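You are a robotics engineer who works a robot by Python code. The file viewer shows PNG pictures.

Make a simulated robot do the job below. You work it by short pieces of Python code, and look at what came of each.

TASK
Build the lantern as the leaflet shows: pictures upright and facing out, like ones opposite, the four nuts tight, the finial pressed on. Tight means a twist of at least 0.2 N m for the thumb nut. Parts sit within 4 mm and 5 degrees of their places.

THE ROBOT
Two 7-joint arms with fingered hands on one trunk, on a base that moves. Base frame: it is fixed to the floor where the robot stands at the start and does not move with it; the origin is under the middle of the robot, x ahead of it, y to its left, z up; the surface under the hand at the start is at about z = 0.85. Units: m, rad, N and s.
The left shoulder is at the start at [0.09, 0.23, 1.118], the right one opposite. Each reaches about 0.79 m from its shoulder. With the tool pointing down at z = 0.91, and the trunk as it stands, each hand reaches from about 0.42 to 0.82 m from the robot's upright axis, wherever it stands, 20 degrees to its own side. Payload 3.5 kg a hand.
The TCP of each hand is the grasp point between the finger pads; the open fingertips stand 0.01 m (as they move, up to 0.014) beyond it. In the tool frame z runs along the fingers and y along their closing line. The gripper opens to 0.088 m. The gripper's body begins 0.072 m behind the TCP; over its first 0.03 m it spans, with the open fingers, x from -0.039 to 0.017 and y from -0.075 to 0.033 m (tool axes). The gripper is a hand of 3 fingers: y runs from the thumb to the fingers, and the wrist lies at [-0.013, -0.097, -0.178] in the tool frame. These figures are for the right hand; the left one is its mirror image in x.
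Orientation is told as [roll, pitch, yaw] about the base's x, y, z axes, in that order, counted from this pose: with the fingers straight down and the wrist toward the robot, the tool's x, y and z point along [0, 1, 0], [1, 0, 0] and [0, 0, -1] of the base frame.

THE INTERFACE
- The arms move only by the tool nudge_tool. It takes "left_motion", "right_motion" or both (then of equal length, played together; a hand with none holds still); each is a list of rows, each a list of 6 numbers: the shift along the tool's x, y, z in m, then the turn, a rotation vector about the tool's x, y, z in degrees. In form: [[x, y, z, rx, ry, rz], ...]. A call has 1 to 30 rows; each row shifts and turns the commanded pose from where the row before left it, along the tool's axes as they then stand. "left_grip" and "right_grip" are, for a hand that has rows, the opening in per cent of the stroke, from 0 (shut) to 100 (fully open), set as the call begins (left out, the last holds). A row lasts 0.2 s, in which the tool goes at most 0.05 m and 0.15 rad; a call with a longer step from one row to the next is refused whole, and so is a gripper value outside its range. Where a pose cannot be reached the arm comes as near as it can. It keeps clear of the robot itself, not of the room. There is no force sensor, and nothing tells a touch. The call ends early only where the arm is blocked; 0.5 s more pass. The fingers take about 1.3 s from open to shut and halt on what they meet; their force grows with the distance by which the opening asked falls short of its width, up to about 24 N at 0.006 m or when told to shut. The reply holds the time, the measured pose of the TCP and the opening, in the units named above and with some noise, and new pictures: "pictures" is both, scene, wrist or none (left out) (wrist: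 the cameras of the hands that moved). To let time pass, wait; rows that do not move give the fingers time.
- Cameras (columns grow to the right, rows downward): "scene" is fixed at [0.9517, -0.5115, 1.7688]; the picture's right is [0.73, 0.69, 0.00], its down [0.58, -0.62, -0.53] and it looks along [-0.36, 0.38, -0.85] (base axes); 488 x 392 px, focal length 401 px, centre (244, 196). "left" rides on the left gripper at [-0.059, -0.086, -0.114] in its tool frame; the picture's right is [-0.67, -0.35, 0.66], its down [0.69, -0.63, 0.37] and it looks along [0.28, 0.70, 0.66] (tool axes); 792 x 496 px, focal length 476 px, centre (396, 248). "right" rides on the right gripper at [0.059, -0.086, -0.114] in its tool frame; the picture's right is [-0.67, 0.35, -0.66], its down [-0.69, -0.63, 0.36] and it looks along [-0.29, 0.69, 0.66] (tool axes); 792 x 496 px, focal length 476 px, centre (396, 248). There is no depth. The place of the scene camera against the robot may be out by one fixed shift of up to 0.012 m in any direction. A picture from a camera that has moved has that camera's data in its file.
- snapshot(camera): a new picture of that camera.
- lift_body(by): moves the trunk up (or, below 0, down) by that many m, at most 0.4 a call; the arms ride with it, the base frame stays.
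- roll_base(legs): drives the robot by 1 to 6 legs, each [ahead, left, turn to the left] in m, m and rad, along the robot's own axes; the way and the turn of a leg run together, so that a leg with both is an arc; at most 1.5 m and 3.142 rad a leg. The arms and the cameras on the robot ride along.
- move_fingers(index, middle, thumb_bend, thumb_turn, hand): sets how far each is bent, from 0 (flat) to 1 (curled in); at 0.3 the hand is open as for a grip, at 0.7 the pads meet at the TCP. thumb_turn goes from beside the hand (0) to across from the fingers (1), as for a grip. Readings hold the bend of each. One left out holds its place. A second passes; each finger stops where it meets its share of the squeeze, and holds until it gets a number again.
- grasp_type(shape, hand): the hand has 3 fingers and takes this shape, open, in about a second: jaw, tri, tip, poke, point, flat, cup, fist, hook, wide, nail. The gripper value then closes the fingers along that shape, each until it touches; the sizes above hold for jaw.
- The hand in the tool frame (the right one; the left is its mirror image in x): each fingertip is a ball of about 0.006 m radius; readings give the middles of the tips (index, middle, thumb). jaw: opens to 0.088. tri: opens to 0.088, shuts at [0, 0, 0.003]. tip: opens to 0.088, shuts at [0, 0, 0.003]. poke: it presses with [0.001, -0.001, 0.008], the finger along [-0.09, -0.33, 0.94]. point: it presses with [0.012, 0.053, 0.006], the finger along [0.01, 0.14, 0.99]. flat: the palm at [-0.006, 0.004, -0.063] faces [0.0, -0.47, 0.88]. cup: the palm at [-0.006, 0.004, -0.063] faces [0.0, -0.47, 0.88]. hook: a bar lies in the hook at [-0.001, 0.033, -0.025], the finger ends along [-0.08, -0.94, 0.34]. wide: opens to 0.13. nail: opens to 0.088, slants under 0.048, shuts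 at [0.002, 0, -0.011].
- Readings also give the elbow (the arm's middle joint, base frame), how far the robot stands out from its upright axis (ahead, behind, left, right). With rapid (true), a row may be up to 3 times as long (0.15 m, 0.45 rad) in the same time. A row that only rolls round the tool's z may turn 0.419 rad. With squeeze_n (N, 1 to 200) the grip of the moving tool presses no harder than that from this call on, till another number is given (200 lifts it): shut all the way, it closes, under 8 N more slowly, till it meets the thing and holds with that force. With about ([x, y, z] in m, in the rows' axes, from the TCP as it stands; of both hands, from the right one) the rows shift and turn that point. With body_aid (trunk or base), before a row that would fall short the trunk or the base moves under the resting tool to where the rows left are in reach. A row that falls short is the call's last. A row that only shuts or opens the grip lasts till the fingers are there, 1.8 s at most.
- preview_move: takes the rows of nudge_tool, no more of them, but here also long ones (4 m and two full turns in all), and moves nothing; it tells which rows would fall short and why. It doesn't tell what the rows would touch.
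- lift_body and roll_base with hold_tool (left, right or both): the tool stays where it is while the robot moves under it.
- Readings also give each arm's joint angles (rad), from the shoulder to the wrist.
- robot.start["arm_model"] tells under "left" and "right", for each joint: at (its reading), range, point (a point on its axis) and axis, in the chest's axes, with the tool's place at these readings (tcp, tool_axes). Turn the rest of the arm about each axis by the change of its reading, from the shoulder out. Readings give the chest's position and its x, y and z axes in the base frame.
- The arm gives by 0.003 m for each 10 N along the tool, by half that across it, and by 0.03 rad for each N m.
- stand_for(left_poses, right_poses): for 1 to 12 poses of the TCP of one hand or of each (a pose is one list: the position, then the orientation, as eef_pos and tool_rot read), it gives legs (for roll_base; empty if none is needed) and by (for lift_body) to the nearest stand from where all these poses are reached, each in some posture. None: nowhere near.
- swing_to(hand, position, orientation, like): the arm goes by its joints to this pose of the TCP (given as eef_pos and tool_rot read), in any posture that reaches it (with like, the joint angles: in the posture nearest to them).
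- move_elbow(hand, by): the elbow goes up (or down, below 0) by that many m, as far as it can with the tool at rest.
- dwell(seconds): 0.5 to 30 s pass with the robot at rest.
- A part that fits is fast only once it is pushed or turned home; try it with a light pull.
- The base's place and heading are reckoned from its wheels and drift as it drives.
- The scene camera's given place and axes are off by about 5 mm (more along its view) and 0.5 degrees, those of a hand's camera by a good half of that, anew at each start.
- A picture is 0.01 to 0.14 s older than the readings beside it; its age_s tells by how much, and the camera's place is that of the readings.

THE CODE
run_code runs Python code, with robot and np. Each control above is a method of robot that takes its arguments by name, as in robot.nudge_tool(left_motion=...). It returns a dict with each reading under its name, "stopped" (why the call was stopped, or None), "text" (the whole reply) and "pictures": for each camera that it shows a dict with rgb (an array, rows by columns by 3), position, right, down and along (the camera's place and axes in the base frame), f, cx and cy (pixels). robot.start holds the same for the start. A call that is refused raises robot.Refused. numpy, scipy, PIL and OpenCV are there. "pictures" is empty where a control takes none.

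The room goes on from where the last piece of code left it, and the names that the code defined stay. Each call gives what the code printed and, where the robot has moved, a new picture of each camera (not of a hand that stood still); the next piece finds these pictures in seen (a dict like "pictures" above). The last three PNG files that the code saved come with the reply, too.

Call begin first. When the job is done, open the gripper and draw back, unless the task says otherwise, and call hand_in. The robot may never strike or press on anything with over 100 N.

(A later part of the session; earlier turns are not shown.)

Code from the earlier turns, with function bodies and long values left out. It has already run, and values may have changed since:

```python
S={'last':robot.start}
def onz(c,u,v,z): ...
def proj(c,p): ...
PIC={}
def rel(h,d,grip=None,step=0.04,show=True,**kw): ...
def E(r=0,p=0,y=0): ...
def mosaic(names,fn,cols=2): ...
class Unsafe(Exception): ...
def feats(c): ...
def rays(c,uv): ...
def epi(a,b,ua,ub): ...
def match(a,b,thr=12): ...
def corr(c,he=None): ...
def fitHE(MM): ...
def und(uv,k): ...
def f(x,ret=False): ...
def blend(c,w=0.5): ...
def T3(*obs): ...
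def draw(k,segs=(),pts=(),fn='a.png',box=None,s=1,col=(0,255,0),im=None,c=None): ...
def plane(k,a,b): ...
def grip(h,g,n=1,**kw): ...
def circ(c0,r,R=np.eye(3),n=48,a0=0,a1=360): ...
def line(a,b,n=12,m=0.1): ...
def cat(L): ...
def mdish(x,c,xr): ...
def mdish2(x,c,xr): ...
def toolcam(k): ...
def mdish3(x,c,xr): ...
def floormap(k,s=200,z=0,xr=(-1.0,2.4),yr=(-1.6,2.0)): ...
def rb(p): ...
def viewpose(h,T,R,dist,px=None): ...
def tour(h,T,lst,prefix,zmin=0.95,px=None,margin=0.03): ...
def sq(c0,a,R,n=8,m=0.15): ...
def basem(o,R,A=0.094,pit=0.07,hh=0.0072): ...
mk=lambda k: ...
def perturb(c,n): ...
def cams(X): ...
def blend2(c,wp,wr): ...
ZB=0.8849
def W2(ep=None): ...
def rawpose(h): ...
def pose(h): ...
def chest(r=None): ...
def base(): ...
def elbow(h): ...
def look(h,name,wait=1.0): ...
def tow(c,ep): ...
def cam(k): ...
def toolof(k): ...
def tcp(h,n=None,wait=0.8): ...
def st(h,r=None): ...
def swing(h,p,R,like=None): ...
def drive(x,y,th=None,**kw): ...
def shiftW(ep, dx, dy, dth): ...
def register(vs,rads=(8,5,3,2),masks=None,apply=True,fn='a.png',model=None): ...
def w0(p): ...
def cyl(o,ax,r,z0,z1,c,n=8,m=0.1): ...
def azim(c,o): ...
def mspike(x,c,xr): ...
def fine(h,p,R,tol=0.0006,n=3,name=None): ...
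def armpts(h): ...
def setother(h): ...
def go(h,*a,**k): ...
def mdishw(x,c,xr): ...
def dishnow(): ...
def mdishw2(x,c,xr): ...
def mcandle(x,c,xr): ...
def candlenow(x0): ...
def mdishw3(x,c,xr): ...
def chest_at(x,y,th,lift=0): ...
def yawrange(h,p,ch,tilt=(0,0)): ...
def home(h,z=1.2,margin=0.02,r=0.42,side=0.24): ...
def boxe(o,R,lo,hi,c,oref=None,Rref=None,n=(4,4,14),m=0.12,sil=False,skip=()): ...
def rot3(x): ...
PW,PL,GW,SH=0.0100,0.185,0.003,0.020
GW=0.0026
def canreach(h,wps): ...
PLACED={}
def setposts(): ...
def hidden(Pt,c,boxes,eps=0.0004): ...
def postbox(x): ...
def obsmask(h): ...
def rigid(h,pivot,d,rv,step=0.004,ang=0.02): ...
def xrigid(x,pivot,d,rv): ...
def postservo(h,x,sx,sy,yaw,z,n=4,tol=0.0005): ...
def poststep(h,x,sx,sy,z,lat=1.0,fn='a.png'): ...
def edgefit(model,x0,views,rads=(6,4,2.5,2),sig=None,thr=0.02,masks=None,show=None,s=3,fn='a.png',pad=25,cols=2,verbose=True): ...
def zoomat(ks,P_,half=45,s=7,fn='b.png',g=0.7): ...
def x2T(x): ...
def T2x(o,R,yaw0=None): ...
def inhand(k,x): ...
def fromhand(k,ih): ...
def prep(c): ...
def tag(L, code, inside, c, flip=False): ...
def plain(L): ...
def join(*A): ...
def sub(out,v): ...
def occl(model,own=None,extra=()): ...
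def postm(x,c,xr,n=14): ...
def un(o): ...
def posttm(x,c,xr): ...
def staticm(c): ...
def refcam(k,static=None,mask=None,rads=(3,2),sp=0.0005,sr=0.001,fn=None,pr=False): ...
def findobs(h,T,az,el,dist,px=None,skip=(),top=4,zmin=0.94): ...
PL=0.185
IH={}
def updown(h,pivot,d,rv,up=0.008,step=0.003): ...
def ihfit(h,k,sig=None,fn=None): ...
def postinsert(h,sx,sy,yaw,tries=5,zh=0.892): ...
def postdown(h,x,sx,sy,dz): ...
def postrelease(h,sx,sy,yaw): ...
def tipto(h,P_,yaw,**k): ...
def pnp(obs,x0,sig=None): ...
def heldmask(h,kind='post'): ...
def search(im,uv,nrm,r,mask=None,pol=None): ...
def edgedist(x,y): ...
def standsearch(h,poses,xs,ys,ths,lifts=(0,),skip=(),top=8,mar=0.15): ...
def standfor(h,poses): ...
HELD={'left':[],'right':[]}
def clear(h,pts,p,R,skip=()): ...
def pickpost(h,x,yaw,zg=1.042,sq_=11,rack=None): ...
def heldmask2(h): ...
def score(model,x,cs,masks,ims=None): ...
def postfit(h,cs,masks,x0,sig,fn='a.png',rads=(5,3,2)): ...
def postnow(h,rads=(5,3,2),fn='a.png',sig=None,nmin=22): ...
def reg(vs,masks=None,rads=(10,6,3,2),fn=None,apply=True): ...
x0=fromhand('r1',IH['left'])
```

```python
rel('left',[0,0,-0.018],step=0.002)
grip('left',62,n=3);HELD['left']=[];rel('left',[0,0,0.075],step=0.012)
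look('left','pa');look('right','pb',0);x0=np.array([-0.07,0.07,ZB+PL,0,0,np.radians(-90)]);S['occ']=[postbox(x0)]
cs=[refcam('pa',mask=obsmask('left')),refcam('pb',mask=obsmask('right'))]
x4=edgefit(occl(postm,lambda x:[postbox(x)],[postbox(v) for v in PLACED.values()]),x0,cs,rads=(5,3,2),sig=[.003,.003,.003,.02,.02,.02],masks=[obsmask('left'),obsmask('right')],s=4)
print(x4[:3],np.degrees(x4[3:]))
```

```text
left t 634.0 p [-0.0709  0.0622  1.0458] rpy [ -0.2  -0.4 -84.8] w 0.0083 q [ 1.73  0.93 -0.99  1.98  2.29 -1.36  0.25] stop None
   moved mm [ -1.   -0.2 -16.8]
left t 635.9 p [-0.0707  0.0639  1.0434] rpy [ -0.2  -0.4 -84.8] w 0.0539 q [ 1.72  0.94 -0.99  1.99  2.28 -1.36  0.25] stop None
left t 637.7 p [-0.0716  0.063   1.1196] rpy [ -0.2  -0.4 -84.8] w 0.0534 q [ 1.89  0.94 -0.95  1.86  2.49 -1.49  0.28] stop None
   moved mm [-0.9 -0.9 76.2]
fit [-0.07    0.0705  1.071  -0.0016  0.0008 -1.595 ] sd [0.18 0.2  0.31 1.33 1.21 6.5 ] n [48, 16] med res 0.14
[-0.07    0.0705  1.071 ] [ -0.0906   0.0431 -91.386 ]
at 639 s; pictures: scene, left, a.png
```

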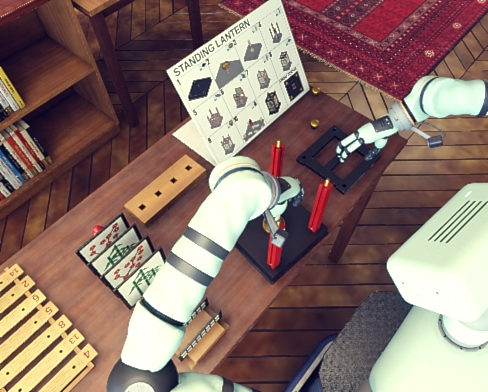

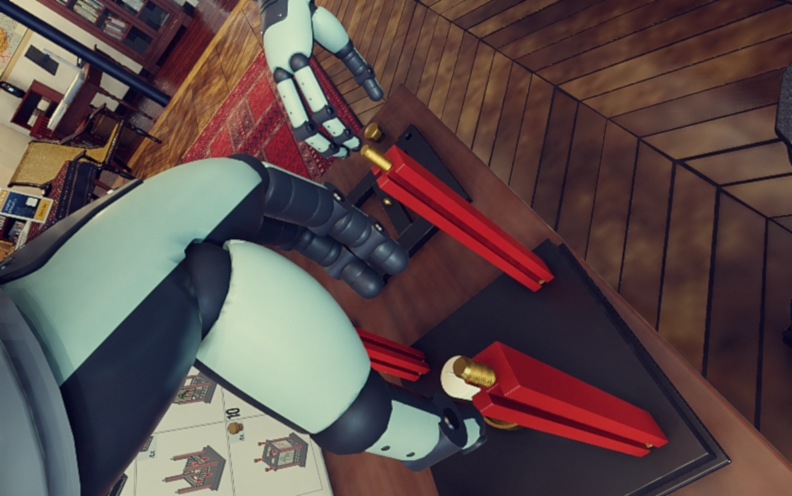

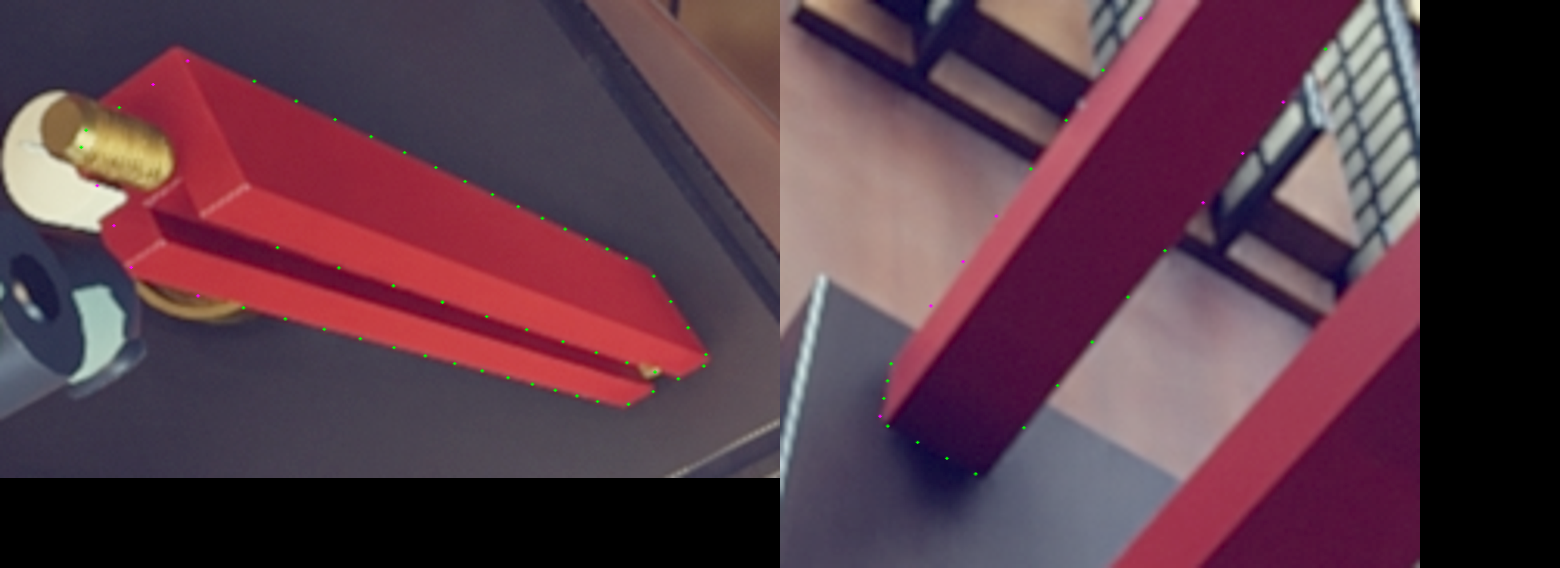

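```python
go('left',[-0.071,0.069,1.135],E(0,0,-85),show=False)
go('left',[-0.071,0.069,1.135],E(0,0,-1.4))
pickpost('left',x4,-1.4)
```

```text
left t 643.0 p [-0.0704  0.0674  1.1343] rpy [ 0.1  0.3 -1.4] w 0.0534 q [ 2.53  0.94 -1.51  2.05  2.21 -1.63  2.02] stop None
   err mm [ 0.6 -1.6 -0.7] deg [ 0.1  0.3 -0. ] clear (0.151, 'palm', 'lantern')
left t 643.5 p [-0.0706  0.0709  1.1172] rpy [ 0.2 -0.3 -1.5] w 0.0534 q [ 2.51  0.94 -1.52  2.09  2.15 -1.61  2.05] stop None
   err mm [-1.6  2.2 -0.8] deg [ 0.2 -0.3 -0.1] clear (0.14, 'palm', 'lantern')
  post seen [-0.069   0.0717  1.0709] shift [ 2.1 -0.1  0. ] [43]
  post seen [-0.07    0.0708  1.0707] shift [ 0.  -0.6  0. ] [36]
  in hand before closing [  4.1   0.1 -27.9]
  in hand before closing [  0.5  -0.4 -28.2]
left t 653.6 p [-0.0673  0.0716  1.0407] rpy [ 0.2 -0.3 -1.5] w 0.0152 q [ 2.39  0.88 -1.6   2.22  1.9  -1.52  2.21] stop None
[[-0.0046, 0.0114, 0.0035], [0.0093, 0.0104, 0.0034], [-0.0003, -0.0162, 0.0017]] 0.0145
at 655 s; pictures: scene, left
```

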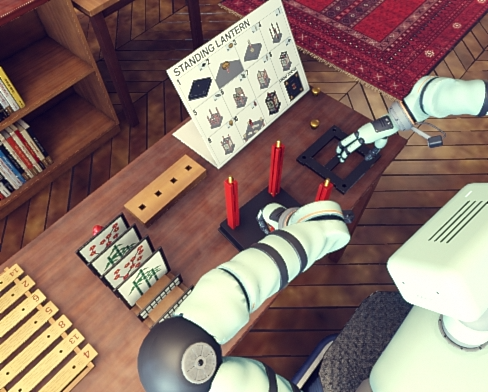

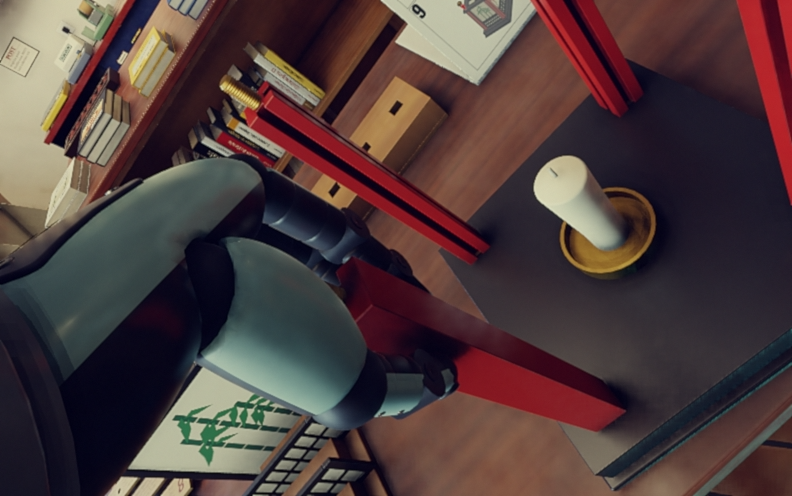

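```python
rel('left',[0,0,0.045],step=0.004)
HELD['left']=[(np.array([0,0,-0.045]),np.array([0,0,0.185]),0.012)]
print(S['last']['left_fingertips'],S['last']['left_grip_width'])
tipto('left',[-0.07,0.07,0.908],-180,step=0.02,ang=0.06)
x,tip=postnow('left',sig=[.001,.001,.0005,.02,.02,.02])
```

```text
left t 657.3 p [-0.0668  0.0699  1.0858] rpy [ 0.2 -0.3 -1.5] w 0.0136 q [ 2.47  0.92 -1.56  2.15  2.05 -1.56  2.11] stop None
   moved mm [ 0.4 -1.7 45. ]
[[-0.0046, 0.0114, 0.0035], [0.0093, 0.0104, 0.0034], [-0.0009, -0.0167, 0.003]] 0.0136
left t 665.0 p [-0.0699  0.0711  1.089 ] rpy [  0.4  -0.9 -92.6] w 0.0127 q [ 1.83  0.96 -0.99  1.88  2.51 -1.44  0.08] stop None
   err mm [0.1 1.8 0.9] deg [-0.2  0.1 -0.2] clear (0.084, 'held', 'candle')
  tip [-0.0719  0.0775  0.9103] tilt/yaw [  1.9  -0.2 177. ] res 0.29 [49, 38] sc 3.8 tcp [-0.0702  0.071   1.0894] inhand [ -2.2   1.2 -30.1] w 0.013
at 666 s; pictures: scene, left, a.png
```

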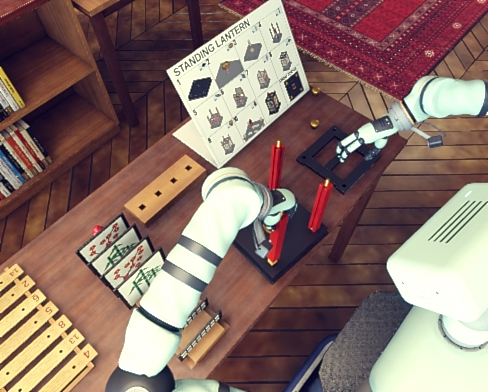

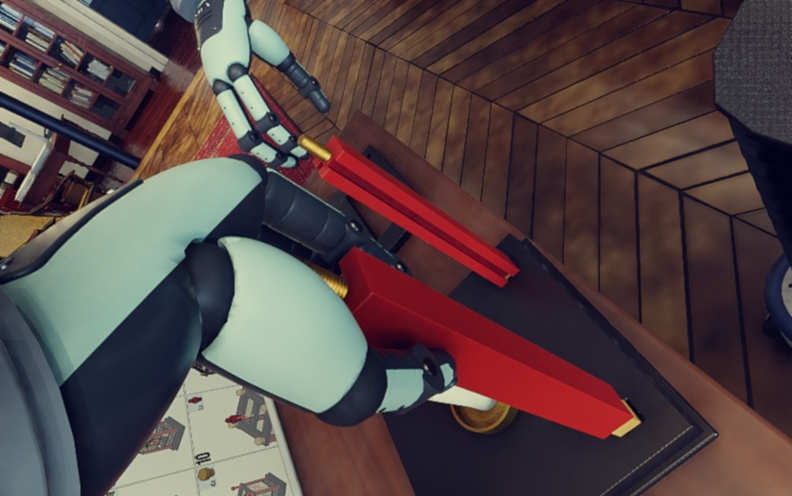

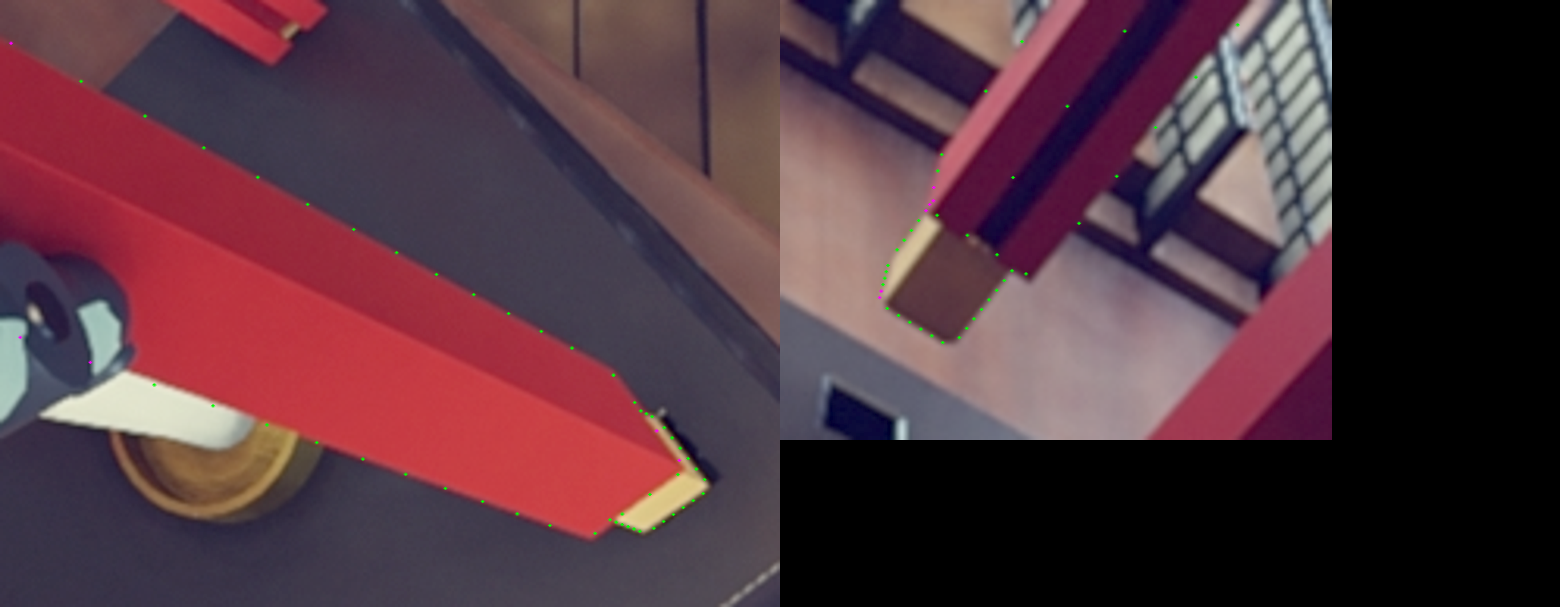

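```python
xq,tip,ok=postinsert('left',-0.07,0.07,180,tries=1)
```

```text
tip [-0.072   0.0775  0.9103] tilt/yaw [  1.9  -0.2 177. ] res 0.29 [49, 39] sc 3.9 tcp [-0.0702  0.071   1.0894] inhand [ -2.2   1.2 -30.1] w 0.013
  tip [-0.0682  0.0687  0.8907] tilt/yaw [  -0.4   -0.6 -180.9] res 0.27 [50, 47] sc 4.9 tcp [-0.0678  0.0694  1.0696] inhand [ -2.3   0.6 -30.4] w 0.014
  tip [-0.0691  0.0691  0.892 ] tilt/yaw [   0.1   -0.2 -182. ] res 0.32 [51, 46] sc 4.9 tcp [-0.0671  0.0679  1.0708] inhand [ -2.5   0.3 -30.5] w 0.0141
  tip [-0.0708  0.0716  0.8932] tilt/yaw [   0.2   -0.  -178.7] res 0.27 [49, 46] sc 5.0 tcp [-0.0688  0.0705  1.0725] inhand [ -2.3   0.7 -29.9] w 0.0145
  tip [-0.0697  0.0706  0.8921] tilt/yaw [   0.4    0.1 -179.7] res 0.33 [50, 47] sc 5.0 tcp [-0.0677  0.069   1.0719] inhand [ -2.1   1.1 -29.5] w 0.0145
  tip [-0.0697  0.0704  0.8787] tilt/yaw [   0.    -0.1 -179.6] res 0.34 [34, 34] sc 3.6 tcp [-0.0676  0.0702  1.0576] inhand [ -2.6   1.  -30.3] w 0.0145
tcp dz -0.0142 asked -0.0131
entered
at 680 s; pictures: scene, left, a.png
```

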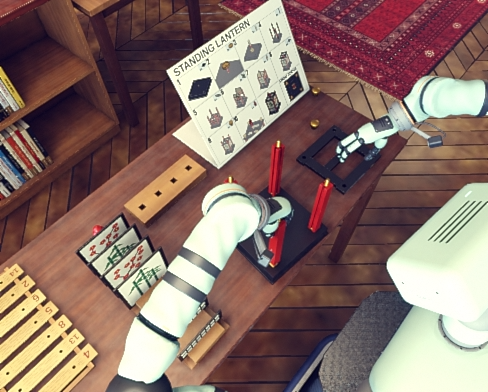

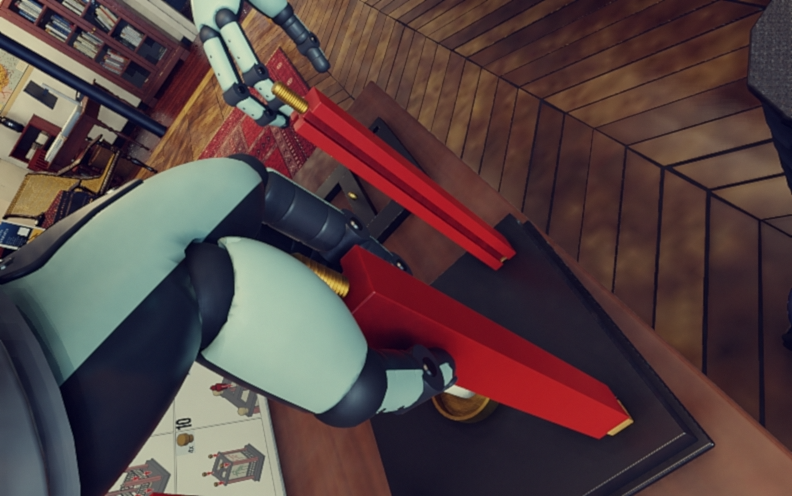

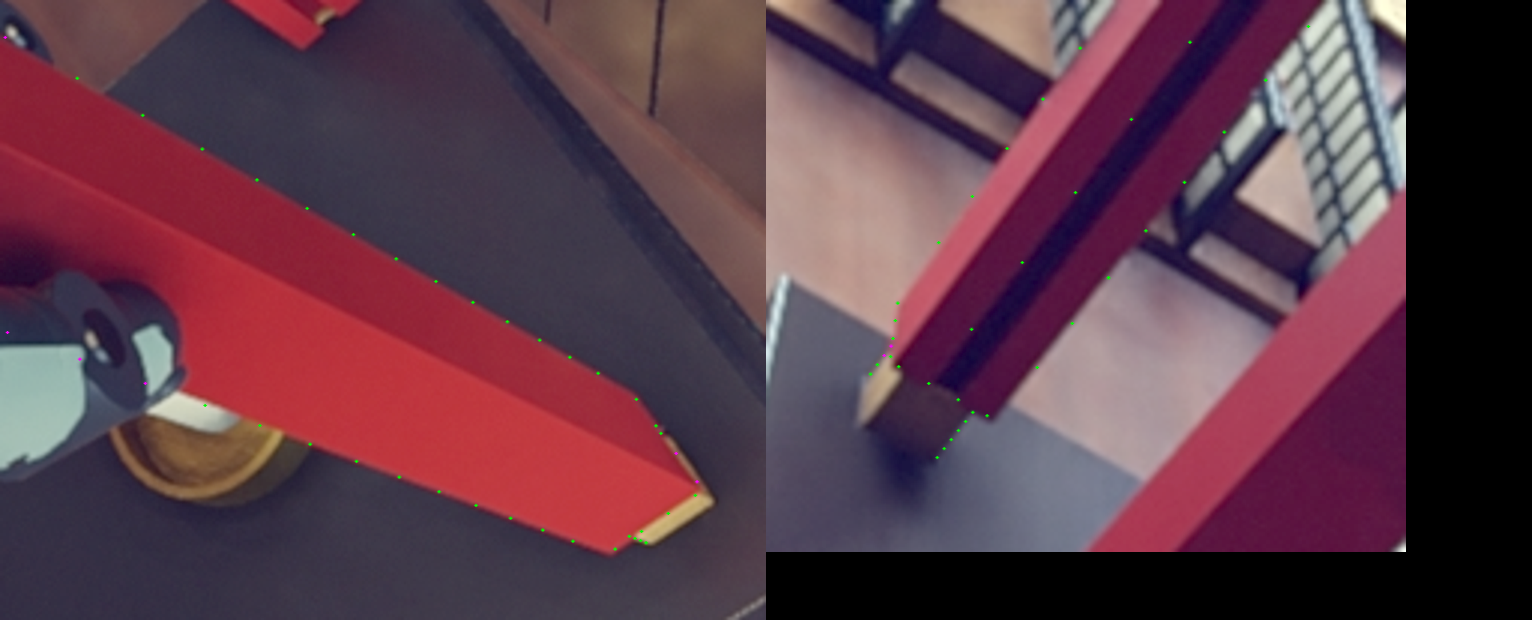

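```python
xq=postdown('left',xq,-0.07,0.07,-0.010)
xq=postdown('left',xq,-0.07,0.07,-(xq[2]-PL-ZB)-0.002)
HELD['left']=[]
postrelease('left',-0.07,0.07,180)
```

```text
tip [-0.0699  0.0703  0.8665] tilt/yaw [   0.4    0.1 -179.6] res 0.19 [31, 30] sc 3.4 tcp [-0.0668  0.0686  1.046 ] inhand [ -2.8   1.  -29.8] w 0.0145
  shoulder gap mm 5.9 tcp dz -11.7 asked -10.0 top [-0.0694  0.0687  1.0758]
  tip [-0.07    0.0708  0.8624] tilt/yaw [   0.5   -0.  -180.2] res 0.21 [30, 29] sc 3.4 tcp [-0.0678  0.0687  1.0414] inhand [ -2.4   1.2 -30.3] w 0.0134
  shoulder gap mm 1.8 tcp dz -4.6 asked -7.9 top [-0.07    0.0688  1.0717]
left t 685.8 p [-0.0685  0.0696  1.0407] rpy [ -0.4  -2.5 -87.6] w 0.0135 q [ 1.71  0.97 -1.01  1.97  2.33 -1.3   0.11] stop None
   moved mm [-1.2  0.5 -0.3]
left t 688.4 p [-0.0678  0.0695  1.041 ] rpy [ -0.5  -2.4 -87.8] w 0.0534 q [ 1.71  0.97 -1.01  1.98  2.33 -1.31  0.12] stop None
left t 690.2 p [-0.0691  0.0705  1.1142] rpy [ -0.5  -2.4 -87.8] w 0.0534 q [ 1.89  0.99 -0.99  1.86  2.54 -1.43  0.14] stop None
   moved mm [-1.3  1.  73.2]
fit [-0.0694  0.0698  1.0709  0.0027  0.0027  3.1406] sd [0.15 0.22 0.25 1.44 1.07 8.08] n [39, 28] med res 0.2
top [-0.0694  0.0698  1.0709] tilt/yaw [  0.15   0.16 179.94]
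at 691 s; pictures: scene, left, a.png
```

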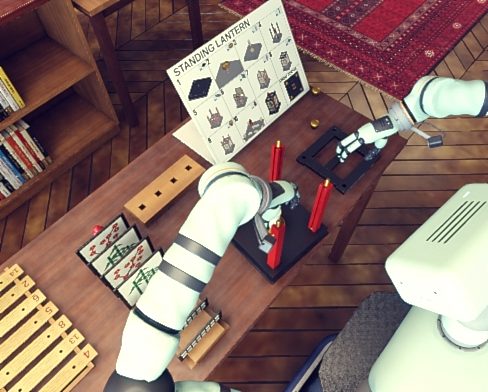

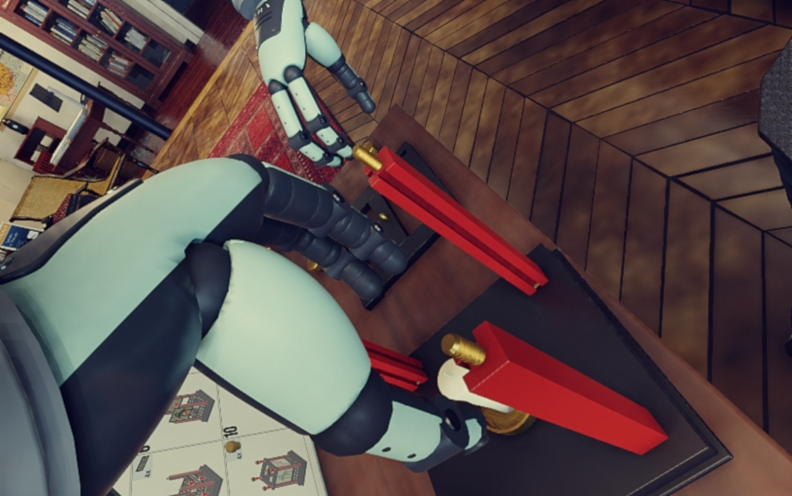

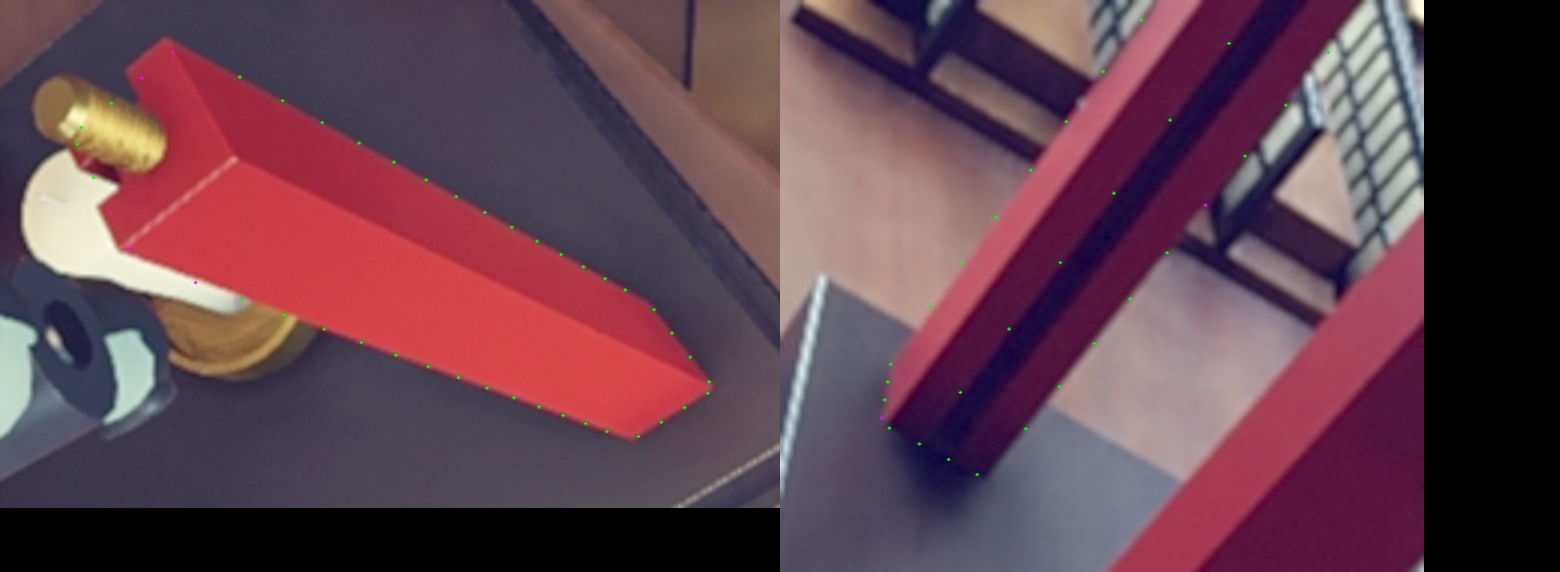

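```python
look('left','t1',0);look('right','t2',0)
rel('left',[0,0,0.04],show=False)
R=E(0,0,-30);go('left',[-0.05,0.16,1.15],R);look('left','t3')
go('left',[-0.05,0.36,1.10],E(0,0,0));look('left','s1')
```

```text
left t 694.9 p [-0.0472  0.161   1.1506] rpy [ -0.5  -0.2 -30.1] w 0.0534 q [ 2.21  1.3  -1.26  2.05  2.24 -1.46  1.12] stop None
   err mm [2.8 1.  0.6] deg [-0.6  0.1 -0.1] clear (0.13, 'palm', 'lantern')
left t 698.8 p [-0.0494  0.3589  1.0999] rpy [0.  0.2 0.2] w 0.0534 q [ 2.03  1.79 -1.34  2.16  2.09 -1.51  1.22] stop None
   err mm [ 0.6 -1.1 -0.1] deg [-0.   0.2  0.2] clear (0.193, 'palm', 'panels')
at 700 s; pictures: scene, left
```

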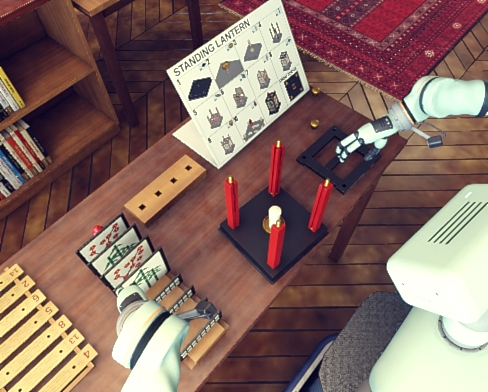

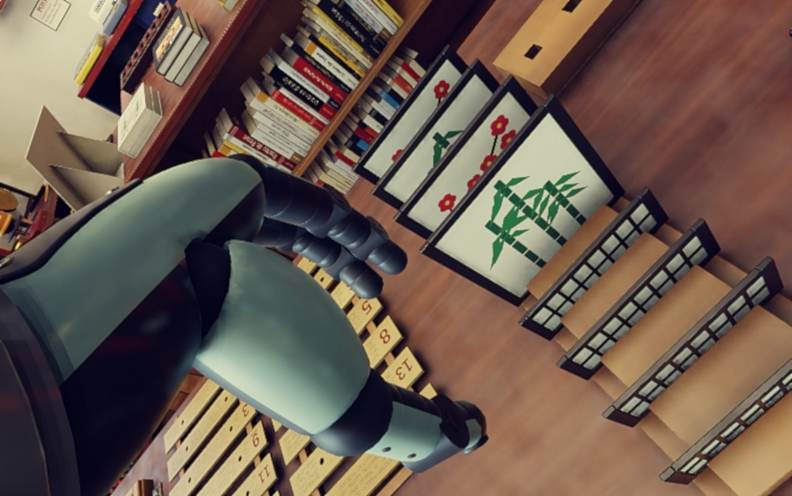

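```python
go('left',[-0.06,0.37,1.01],E(0,-20,-5));look('left','s2')
go('left',[-0.02,0.44,1.03],E(0,0,-60));look('left','s3')
def big(k,box,s,g=0.7):
    im=draw(k,fn=None,box=box,s=s);return (255*(im/255.)**g).astype(np.uint8)
mosaic([big('s2',None,1.0),big('s3',None,1.0),big('t1',None,1.0),big('t3',None,1.0)],'a.png',2)
zoomat(['t1','t2','t3'],[-0.07,-0.07,1.075],half=50,s=5,fn='b.png')
```

```text
left t 700.8 p [-0.0587  0.3709  1.0108] rpy [  0.2 -20.1  -5.3] w 0.0535 q [ 1.72  2.07 -1.5   2.5   1.14 -0.75  1.28] stop None
   err mm [1.3 0.9 0.8] deg [ 0.2 -0.1 -0.2] clear (0.134, 'palm', 'strips')
left t 705.4 p [-0.0223  0.4391  1.0292] rpy [  0.1  -0.1 -60.1] w 0.0535 q [ 1.87  1.73 -1.58  1.62  2.81 -1.41 -0.6 ] stop None
   err mm [-2.3 -0.9 -0.8] deg [ 0.  -0.1 -0.1] clear (0.13, 'palm', 'panels')
at 706 s; pictures: scene, left, a.png, b.png
```

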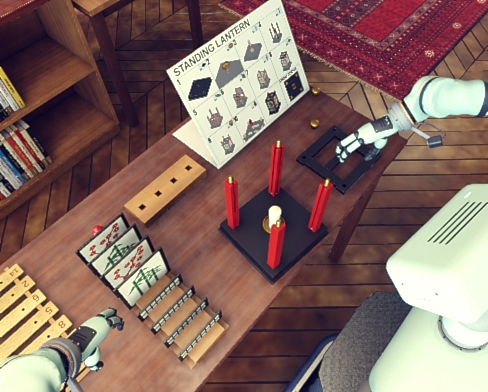

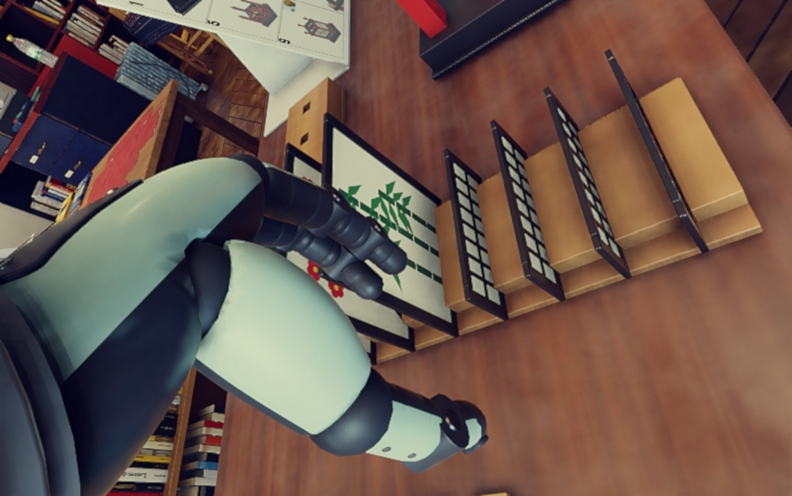

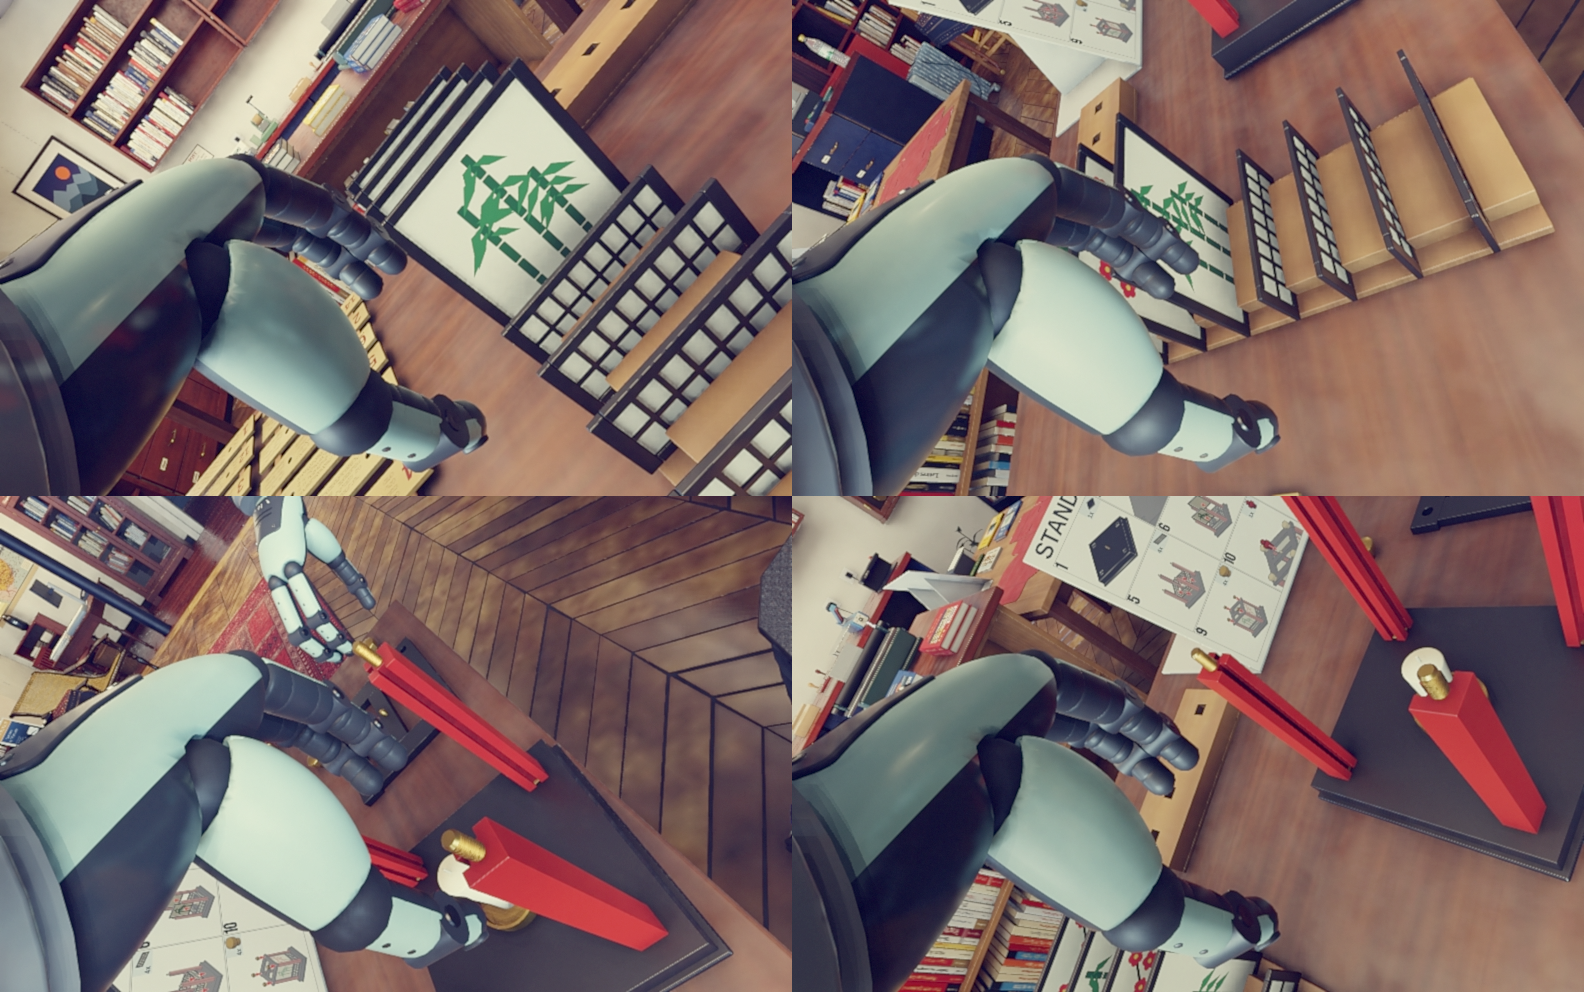

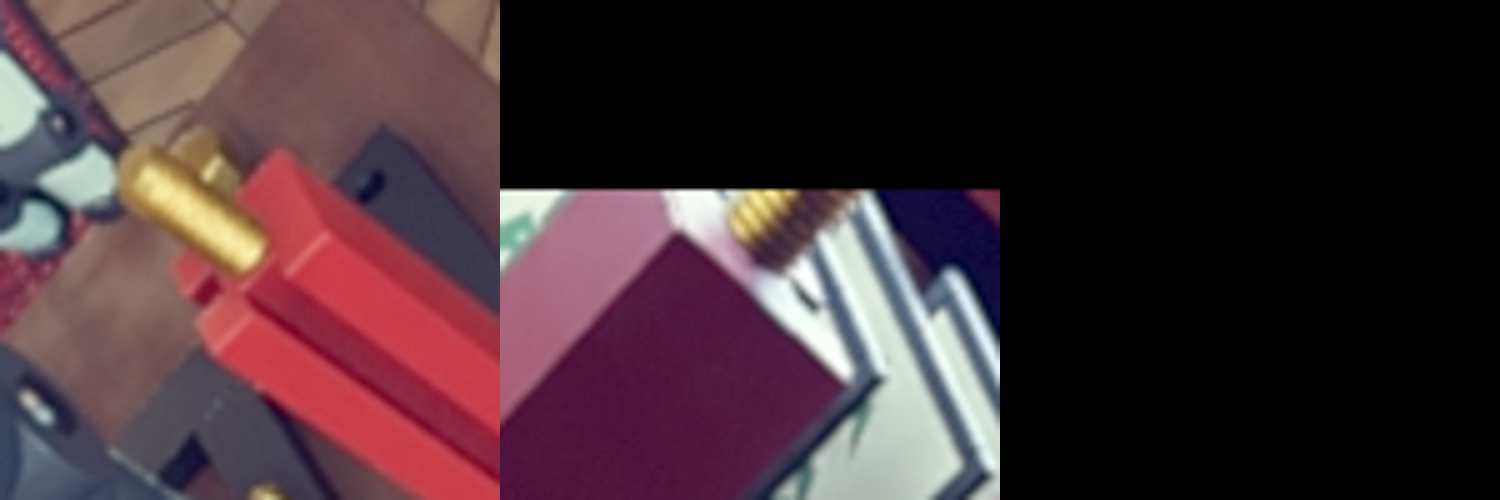

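```python
A1=T3(('s1',648,188),('s3',447,150),('s2',651,166));B1=T3(('s1',519,322),('s3',466,298),('s2',503,333))
A2=T3(('s1',702,218),('s3',493,121),('s2',715,179));B2=T3(('s1',557,364),('s3',528,275),('s2',540,373))
A3=T3(('s1',769,257),('s3',547,88));B3=T3(('s1',603,414),('s3',600,248),('s2',589,427))
B4=T3(('s1',660,477),('s3',683,215));A4=onz(cam('s3'),608,51,B4[2]);print(A4)
T3(('s1',586,379),('s3',562,301));T3(('s1',632,427),('s3',629,278))
PA=T3(('s1',552,96),('s3',327,113),('s2',518,59));PB=T3(('s1',421,251),('s2',383,226))
T3(('s1',518,306),('s3',456,338))
for a,b in [(A1,B1),(A2,B2),(A3,B3),(A4,B4),(PA,PB)]: print((a+b)/2,np.linalg.norm(a-b),np.degrees(np.arctan2(-(b-a)[0],(b-a)[1])))
```

```text
[0.049  0.2492 0.905 ] [[-0.1, 1.0], [-1.0, -0.1], [1.1, -0.2]]
[0.0355 0.3755 0.9065] [[0.6, 0.3], [-0.1, 0.4], [-0.3, -0.5]]
[0.0079 0.2439 0.9049] [[0.8, 1.1], [-1.0, 0.4], [0.4, -0.6]]
[-0.0068  0.371   0.9063] [[1.3, 0.7], [-1.2, 0.3], [-0.6, 0.1]]
[-0.0345  0.2397  0.9057] [[1.4, 1.1], [-1.3, 0.3]]
[-0.0487  0.3665  0.9065] [[1.5, 1.3], [-2.6, 0.1], [-0.2, 1.0]]
[-0.0905  0.3623  0.9075] [[0.7, 1.0], [-1.3, 0.2]]
[-0.077   0.2374  0.9075]
[-0.0068  0.3718  0.8576] [[-0.3, -0.3], [0.5, -0.1]]
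[-0.0496  0.3669  0.8574] [[-0.5, -0.6], [0.9, -0.1]]
[0.0865 0.2543 0.9943] [[0.9, 0.9], [-1.1, 0.2], [0.2, -0.4]]
[0.0733 0.3781 0.9941] [[2.3, -2.0], [-2.7, 2.1]]
[0.0783 0.3809 0.8549] [[-0.5, -0.5], [0.8, -0.1]]
[0.0423 0.3123 0.9058] 0.12703450405897387 6.091918755129706
[0.0006 0.3075 0.9056] 0.12788825358185213 6.593449290504632
[-0.0416  0.3031  0.9061] 0.12764534606099084 6.376296560255602
[-0.0838  0.2998  0.9075] 0.12570649091979258 6.17761136349712
[0.0799 0.3162 0.9942] 0.12450669974924233 6.104033224119896
at 706 s; pictures: none, as the robot has not moved
```

```python
print(PW,GW)
T3(('s3',693,208),('s1',0,0)) if False else None
for uv in [(681,77),(747,203),(762,231),(694,221)]: print(uv,[onz(cam('s3'),*uv,z).round(4) for z in (0.856,0.872,0.877)])
T3(('s3',561,273),('s1',602,362));
T3(('s3',627,249),('s1',650,408));
mosaic([big('s3',[430,30,790,350],3.0),],'a.png',1)
mosaic([big('s2',[480,150,792,496],3.0),],'b.png',1)
```

```text
0.01 0.0026
(681, 77) [array([-0.1061,  0.2369,  0.856 ]), array([-0.1067,  0.2507,  0.872 ]), array([-0.107 ,  0.2551,  0.877 ])]
(747, 203) [array([-0.1158,  0.3394,  0.856 ]), array([-0.116 ,  0.3476,  0.872 ]), array([-0.116 ,  0.3501,  0.877 ])]
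(762, 231) [array([-0.1177,  0.3577,  0.856 ]), array([-0.1177,  0.3649,  0.872 ]), array([-0.1177,  0.3671,  0.877 ])]
(694, 221) [array([-0.0896,  0.3412,  0.856 ]), array([-0.0912,  0.3493,  0.872 ]), array([-0.0917,  0.3518,  0.877 ])]
[-0.0081  0.354   0.8618] [[-2.9, 0.3], [1.9, 2.1]]
[-0.0501  0.3492  0.8606] [[-3.7, 0.5], [2.3, 2.8]]
at 706 s; pictures: a.png, b.png
```

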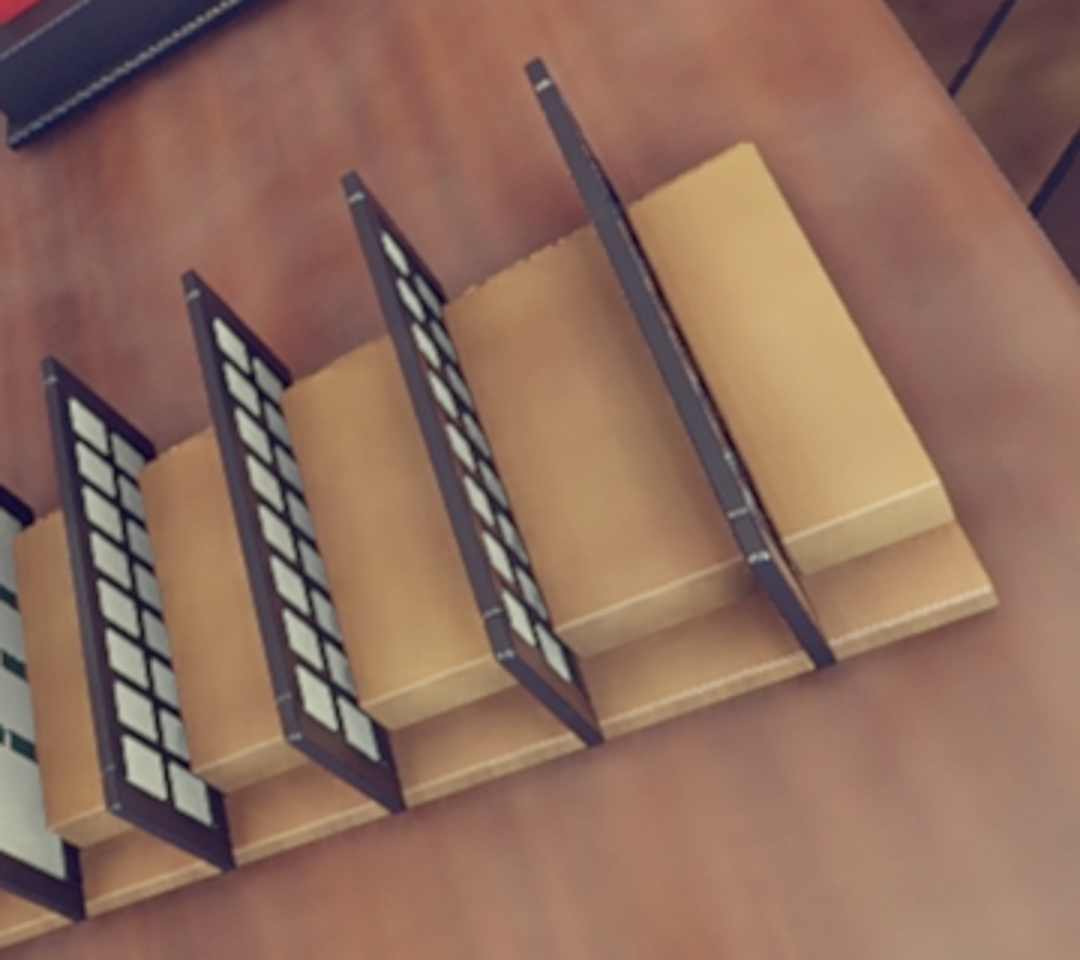

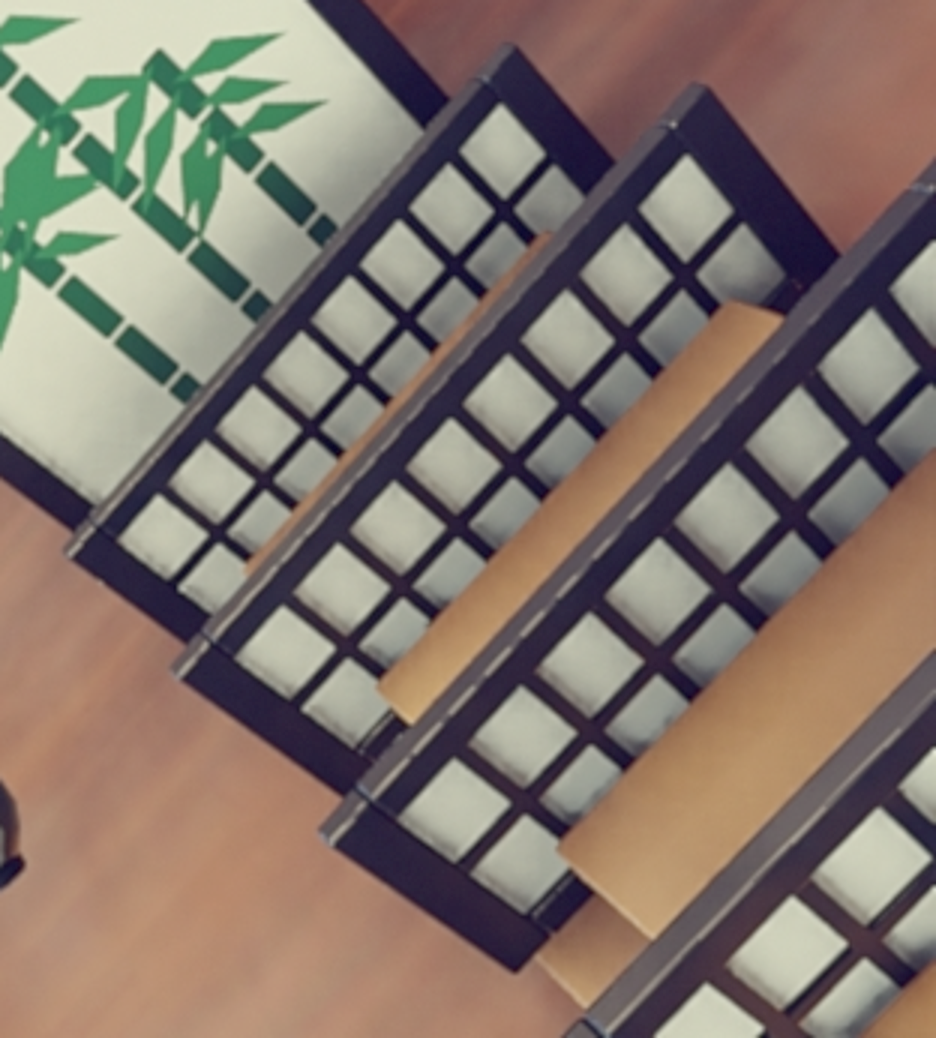

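```python
go('left',[0.05,0.45,1.07],E(0,0,-95));look('left','s4')
mosaic([big('s4',[400,0,792,496],2.4),],'a.png',1)
```

```text
Traceback (most recent call last):
  File "code123", line 1, in <module>
    go('left',[0.05,0.45,1.07],E(0,0,-95));look('left','s4')
    ~~^^^^^^^^^^^^^^^^^^^^^^^^^^^^^^^^^^^^
  File "code56", line 21, in go
    setother(h);return _go(h,*a,**k)
                       ~~~^^^^^^^^^^
  File "code18", line 72, in go
    if 'every row is in reach' not in r['text']: raise Unsafe(r['text'].split('\n')[0])
                                                 ^^^^^^^^^^^^^^^^^^^^^^^^^^^^^^^^^^^^^^
Unsafe: left hand would fall short: row 1 (row 1: joint 5 at its end (1 is at the shoulder); short by 0.032 m and 0.227 rad; another posture of the arm reaches the last pose; with body_aid the robot looks for a place from which the rows are in reach)
at 706 s; pictures: scene
```

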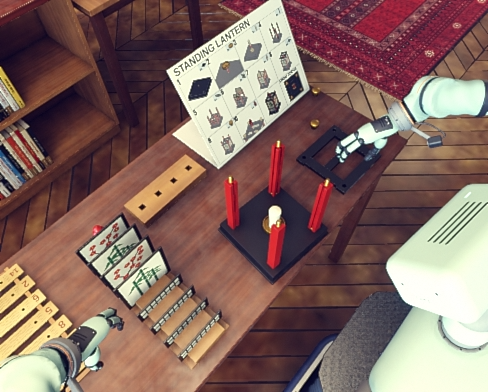

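```python
out=[]
for k,v in PIC.items():
    try: c=cam(k)
    except Exception as e: continue
    Pm=np.array([-0.02,0.305,0.885])
    if c['position'][0]>0.02 and (Pm-c['position'])@c['along']>0.05:
        u,vv=proj(c,Pm)
        if 0<u<c['rgb'].shape[1] and 0<vv<c['rgb'].shape[0]: print(k,c['position'].round(2),round(u),round(vv));out.append(k)
if out: zoomat(out[:6],Pm,half=70,s=3.7,fn='a.png')
```

```text
hi_right [0.35 0.24 1.45] 263 279
st_right [0.35 0.24 1.33] 310 248
lf1 [ 0.24 -0.27  1.22] 21 162
lf2 [ 0.29 -0.18  1.23] 109 266
lf3 [ 0.32 -0.29  1.22] 57 84
R1 [0.38 0.14 1.3 ] 447 224
R2 [0.34 0.06 1.3 ] 533 243
rb0 [0.49 0.23 1.32] 369 193
d1 [0.51 0.06 1.11] 572 211
d2 [0.5  0.01 1.05] 643 231
r_hi [0.48 0.1  1.36] 408 273
d4 [ 0.48 -0.01  1.03] 671 243
d3 [ 0.48 -0.    0.98] 727 218
d5 [ 0.48 -0.    0.97] 728 218
d6 [ 0.48 -0.    0.99] 709 226
d7 [ 0.48 -0.    0.99] 709 226
f8 [ 0.16 -0.63  1.46] 468 204
at 706 s; pictures: a.png
```

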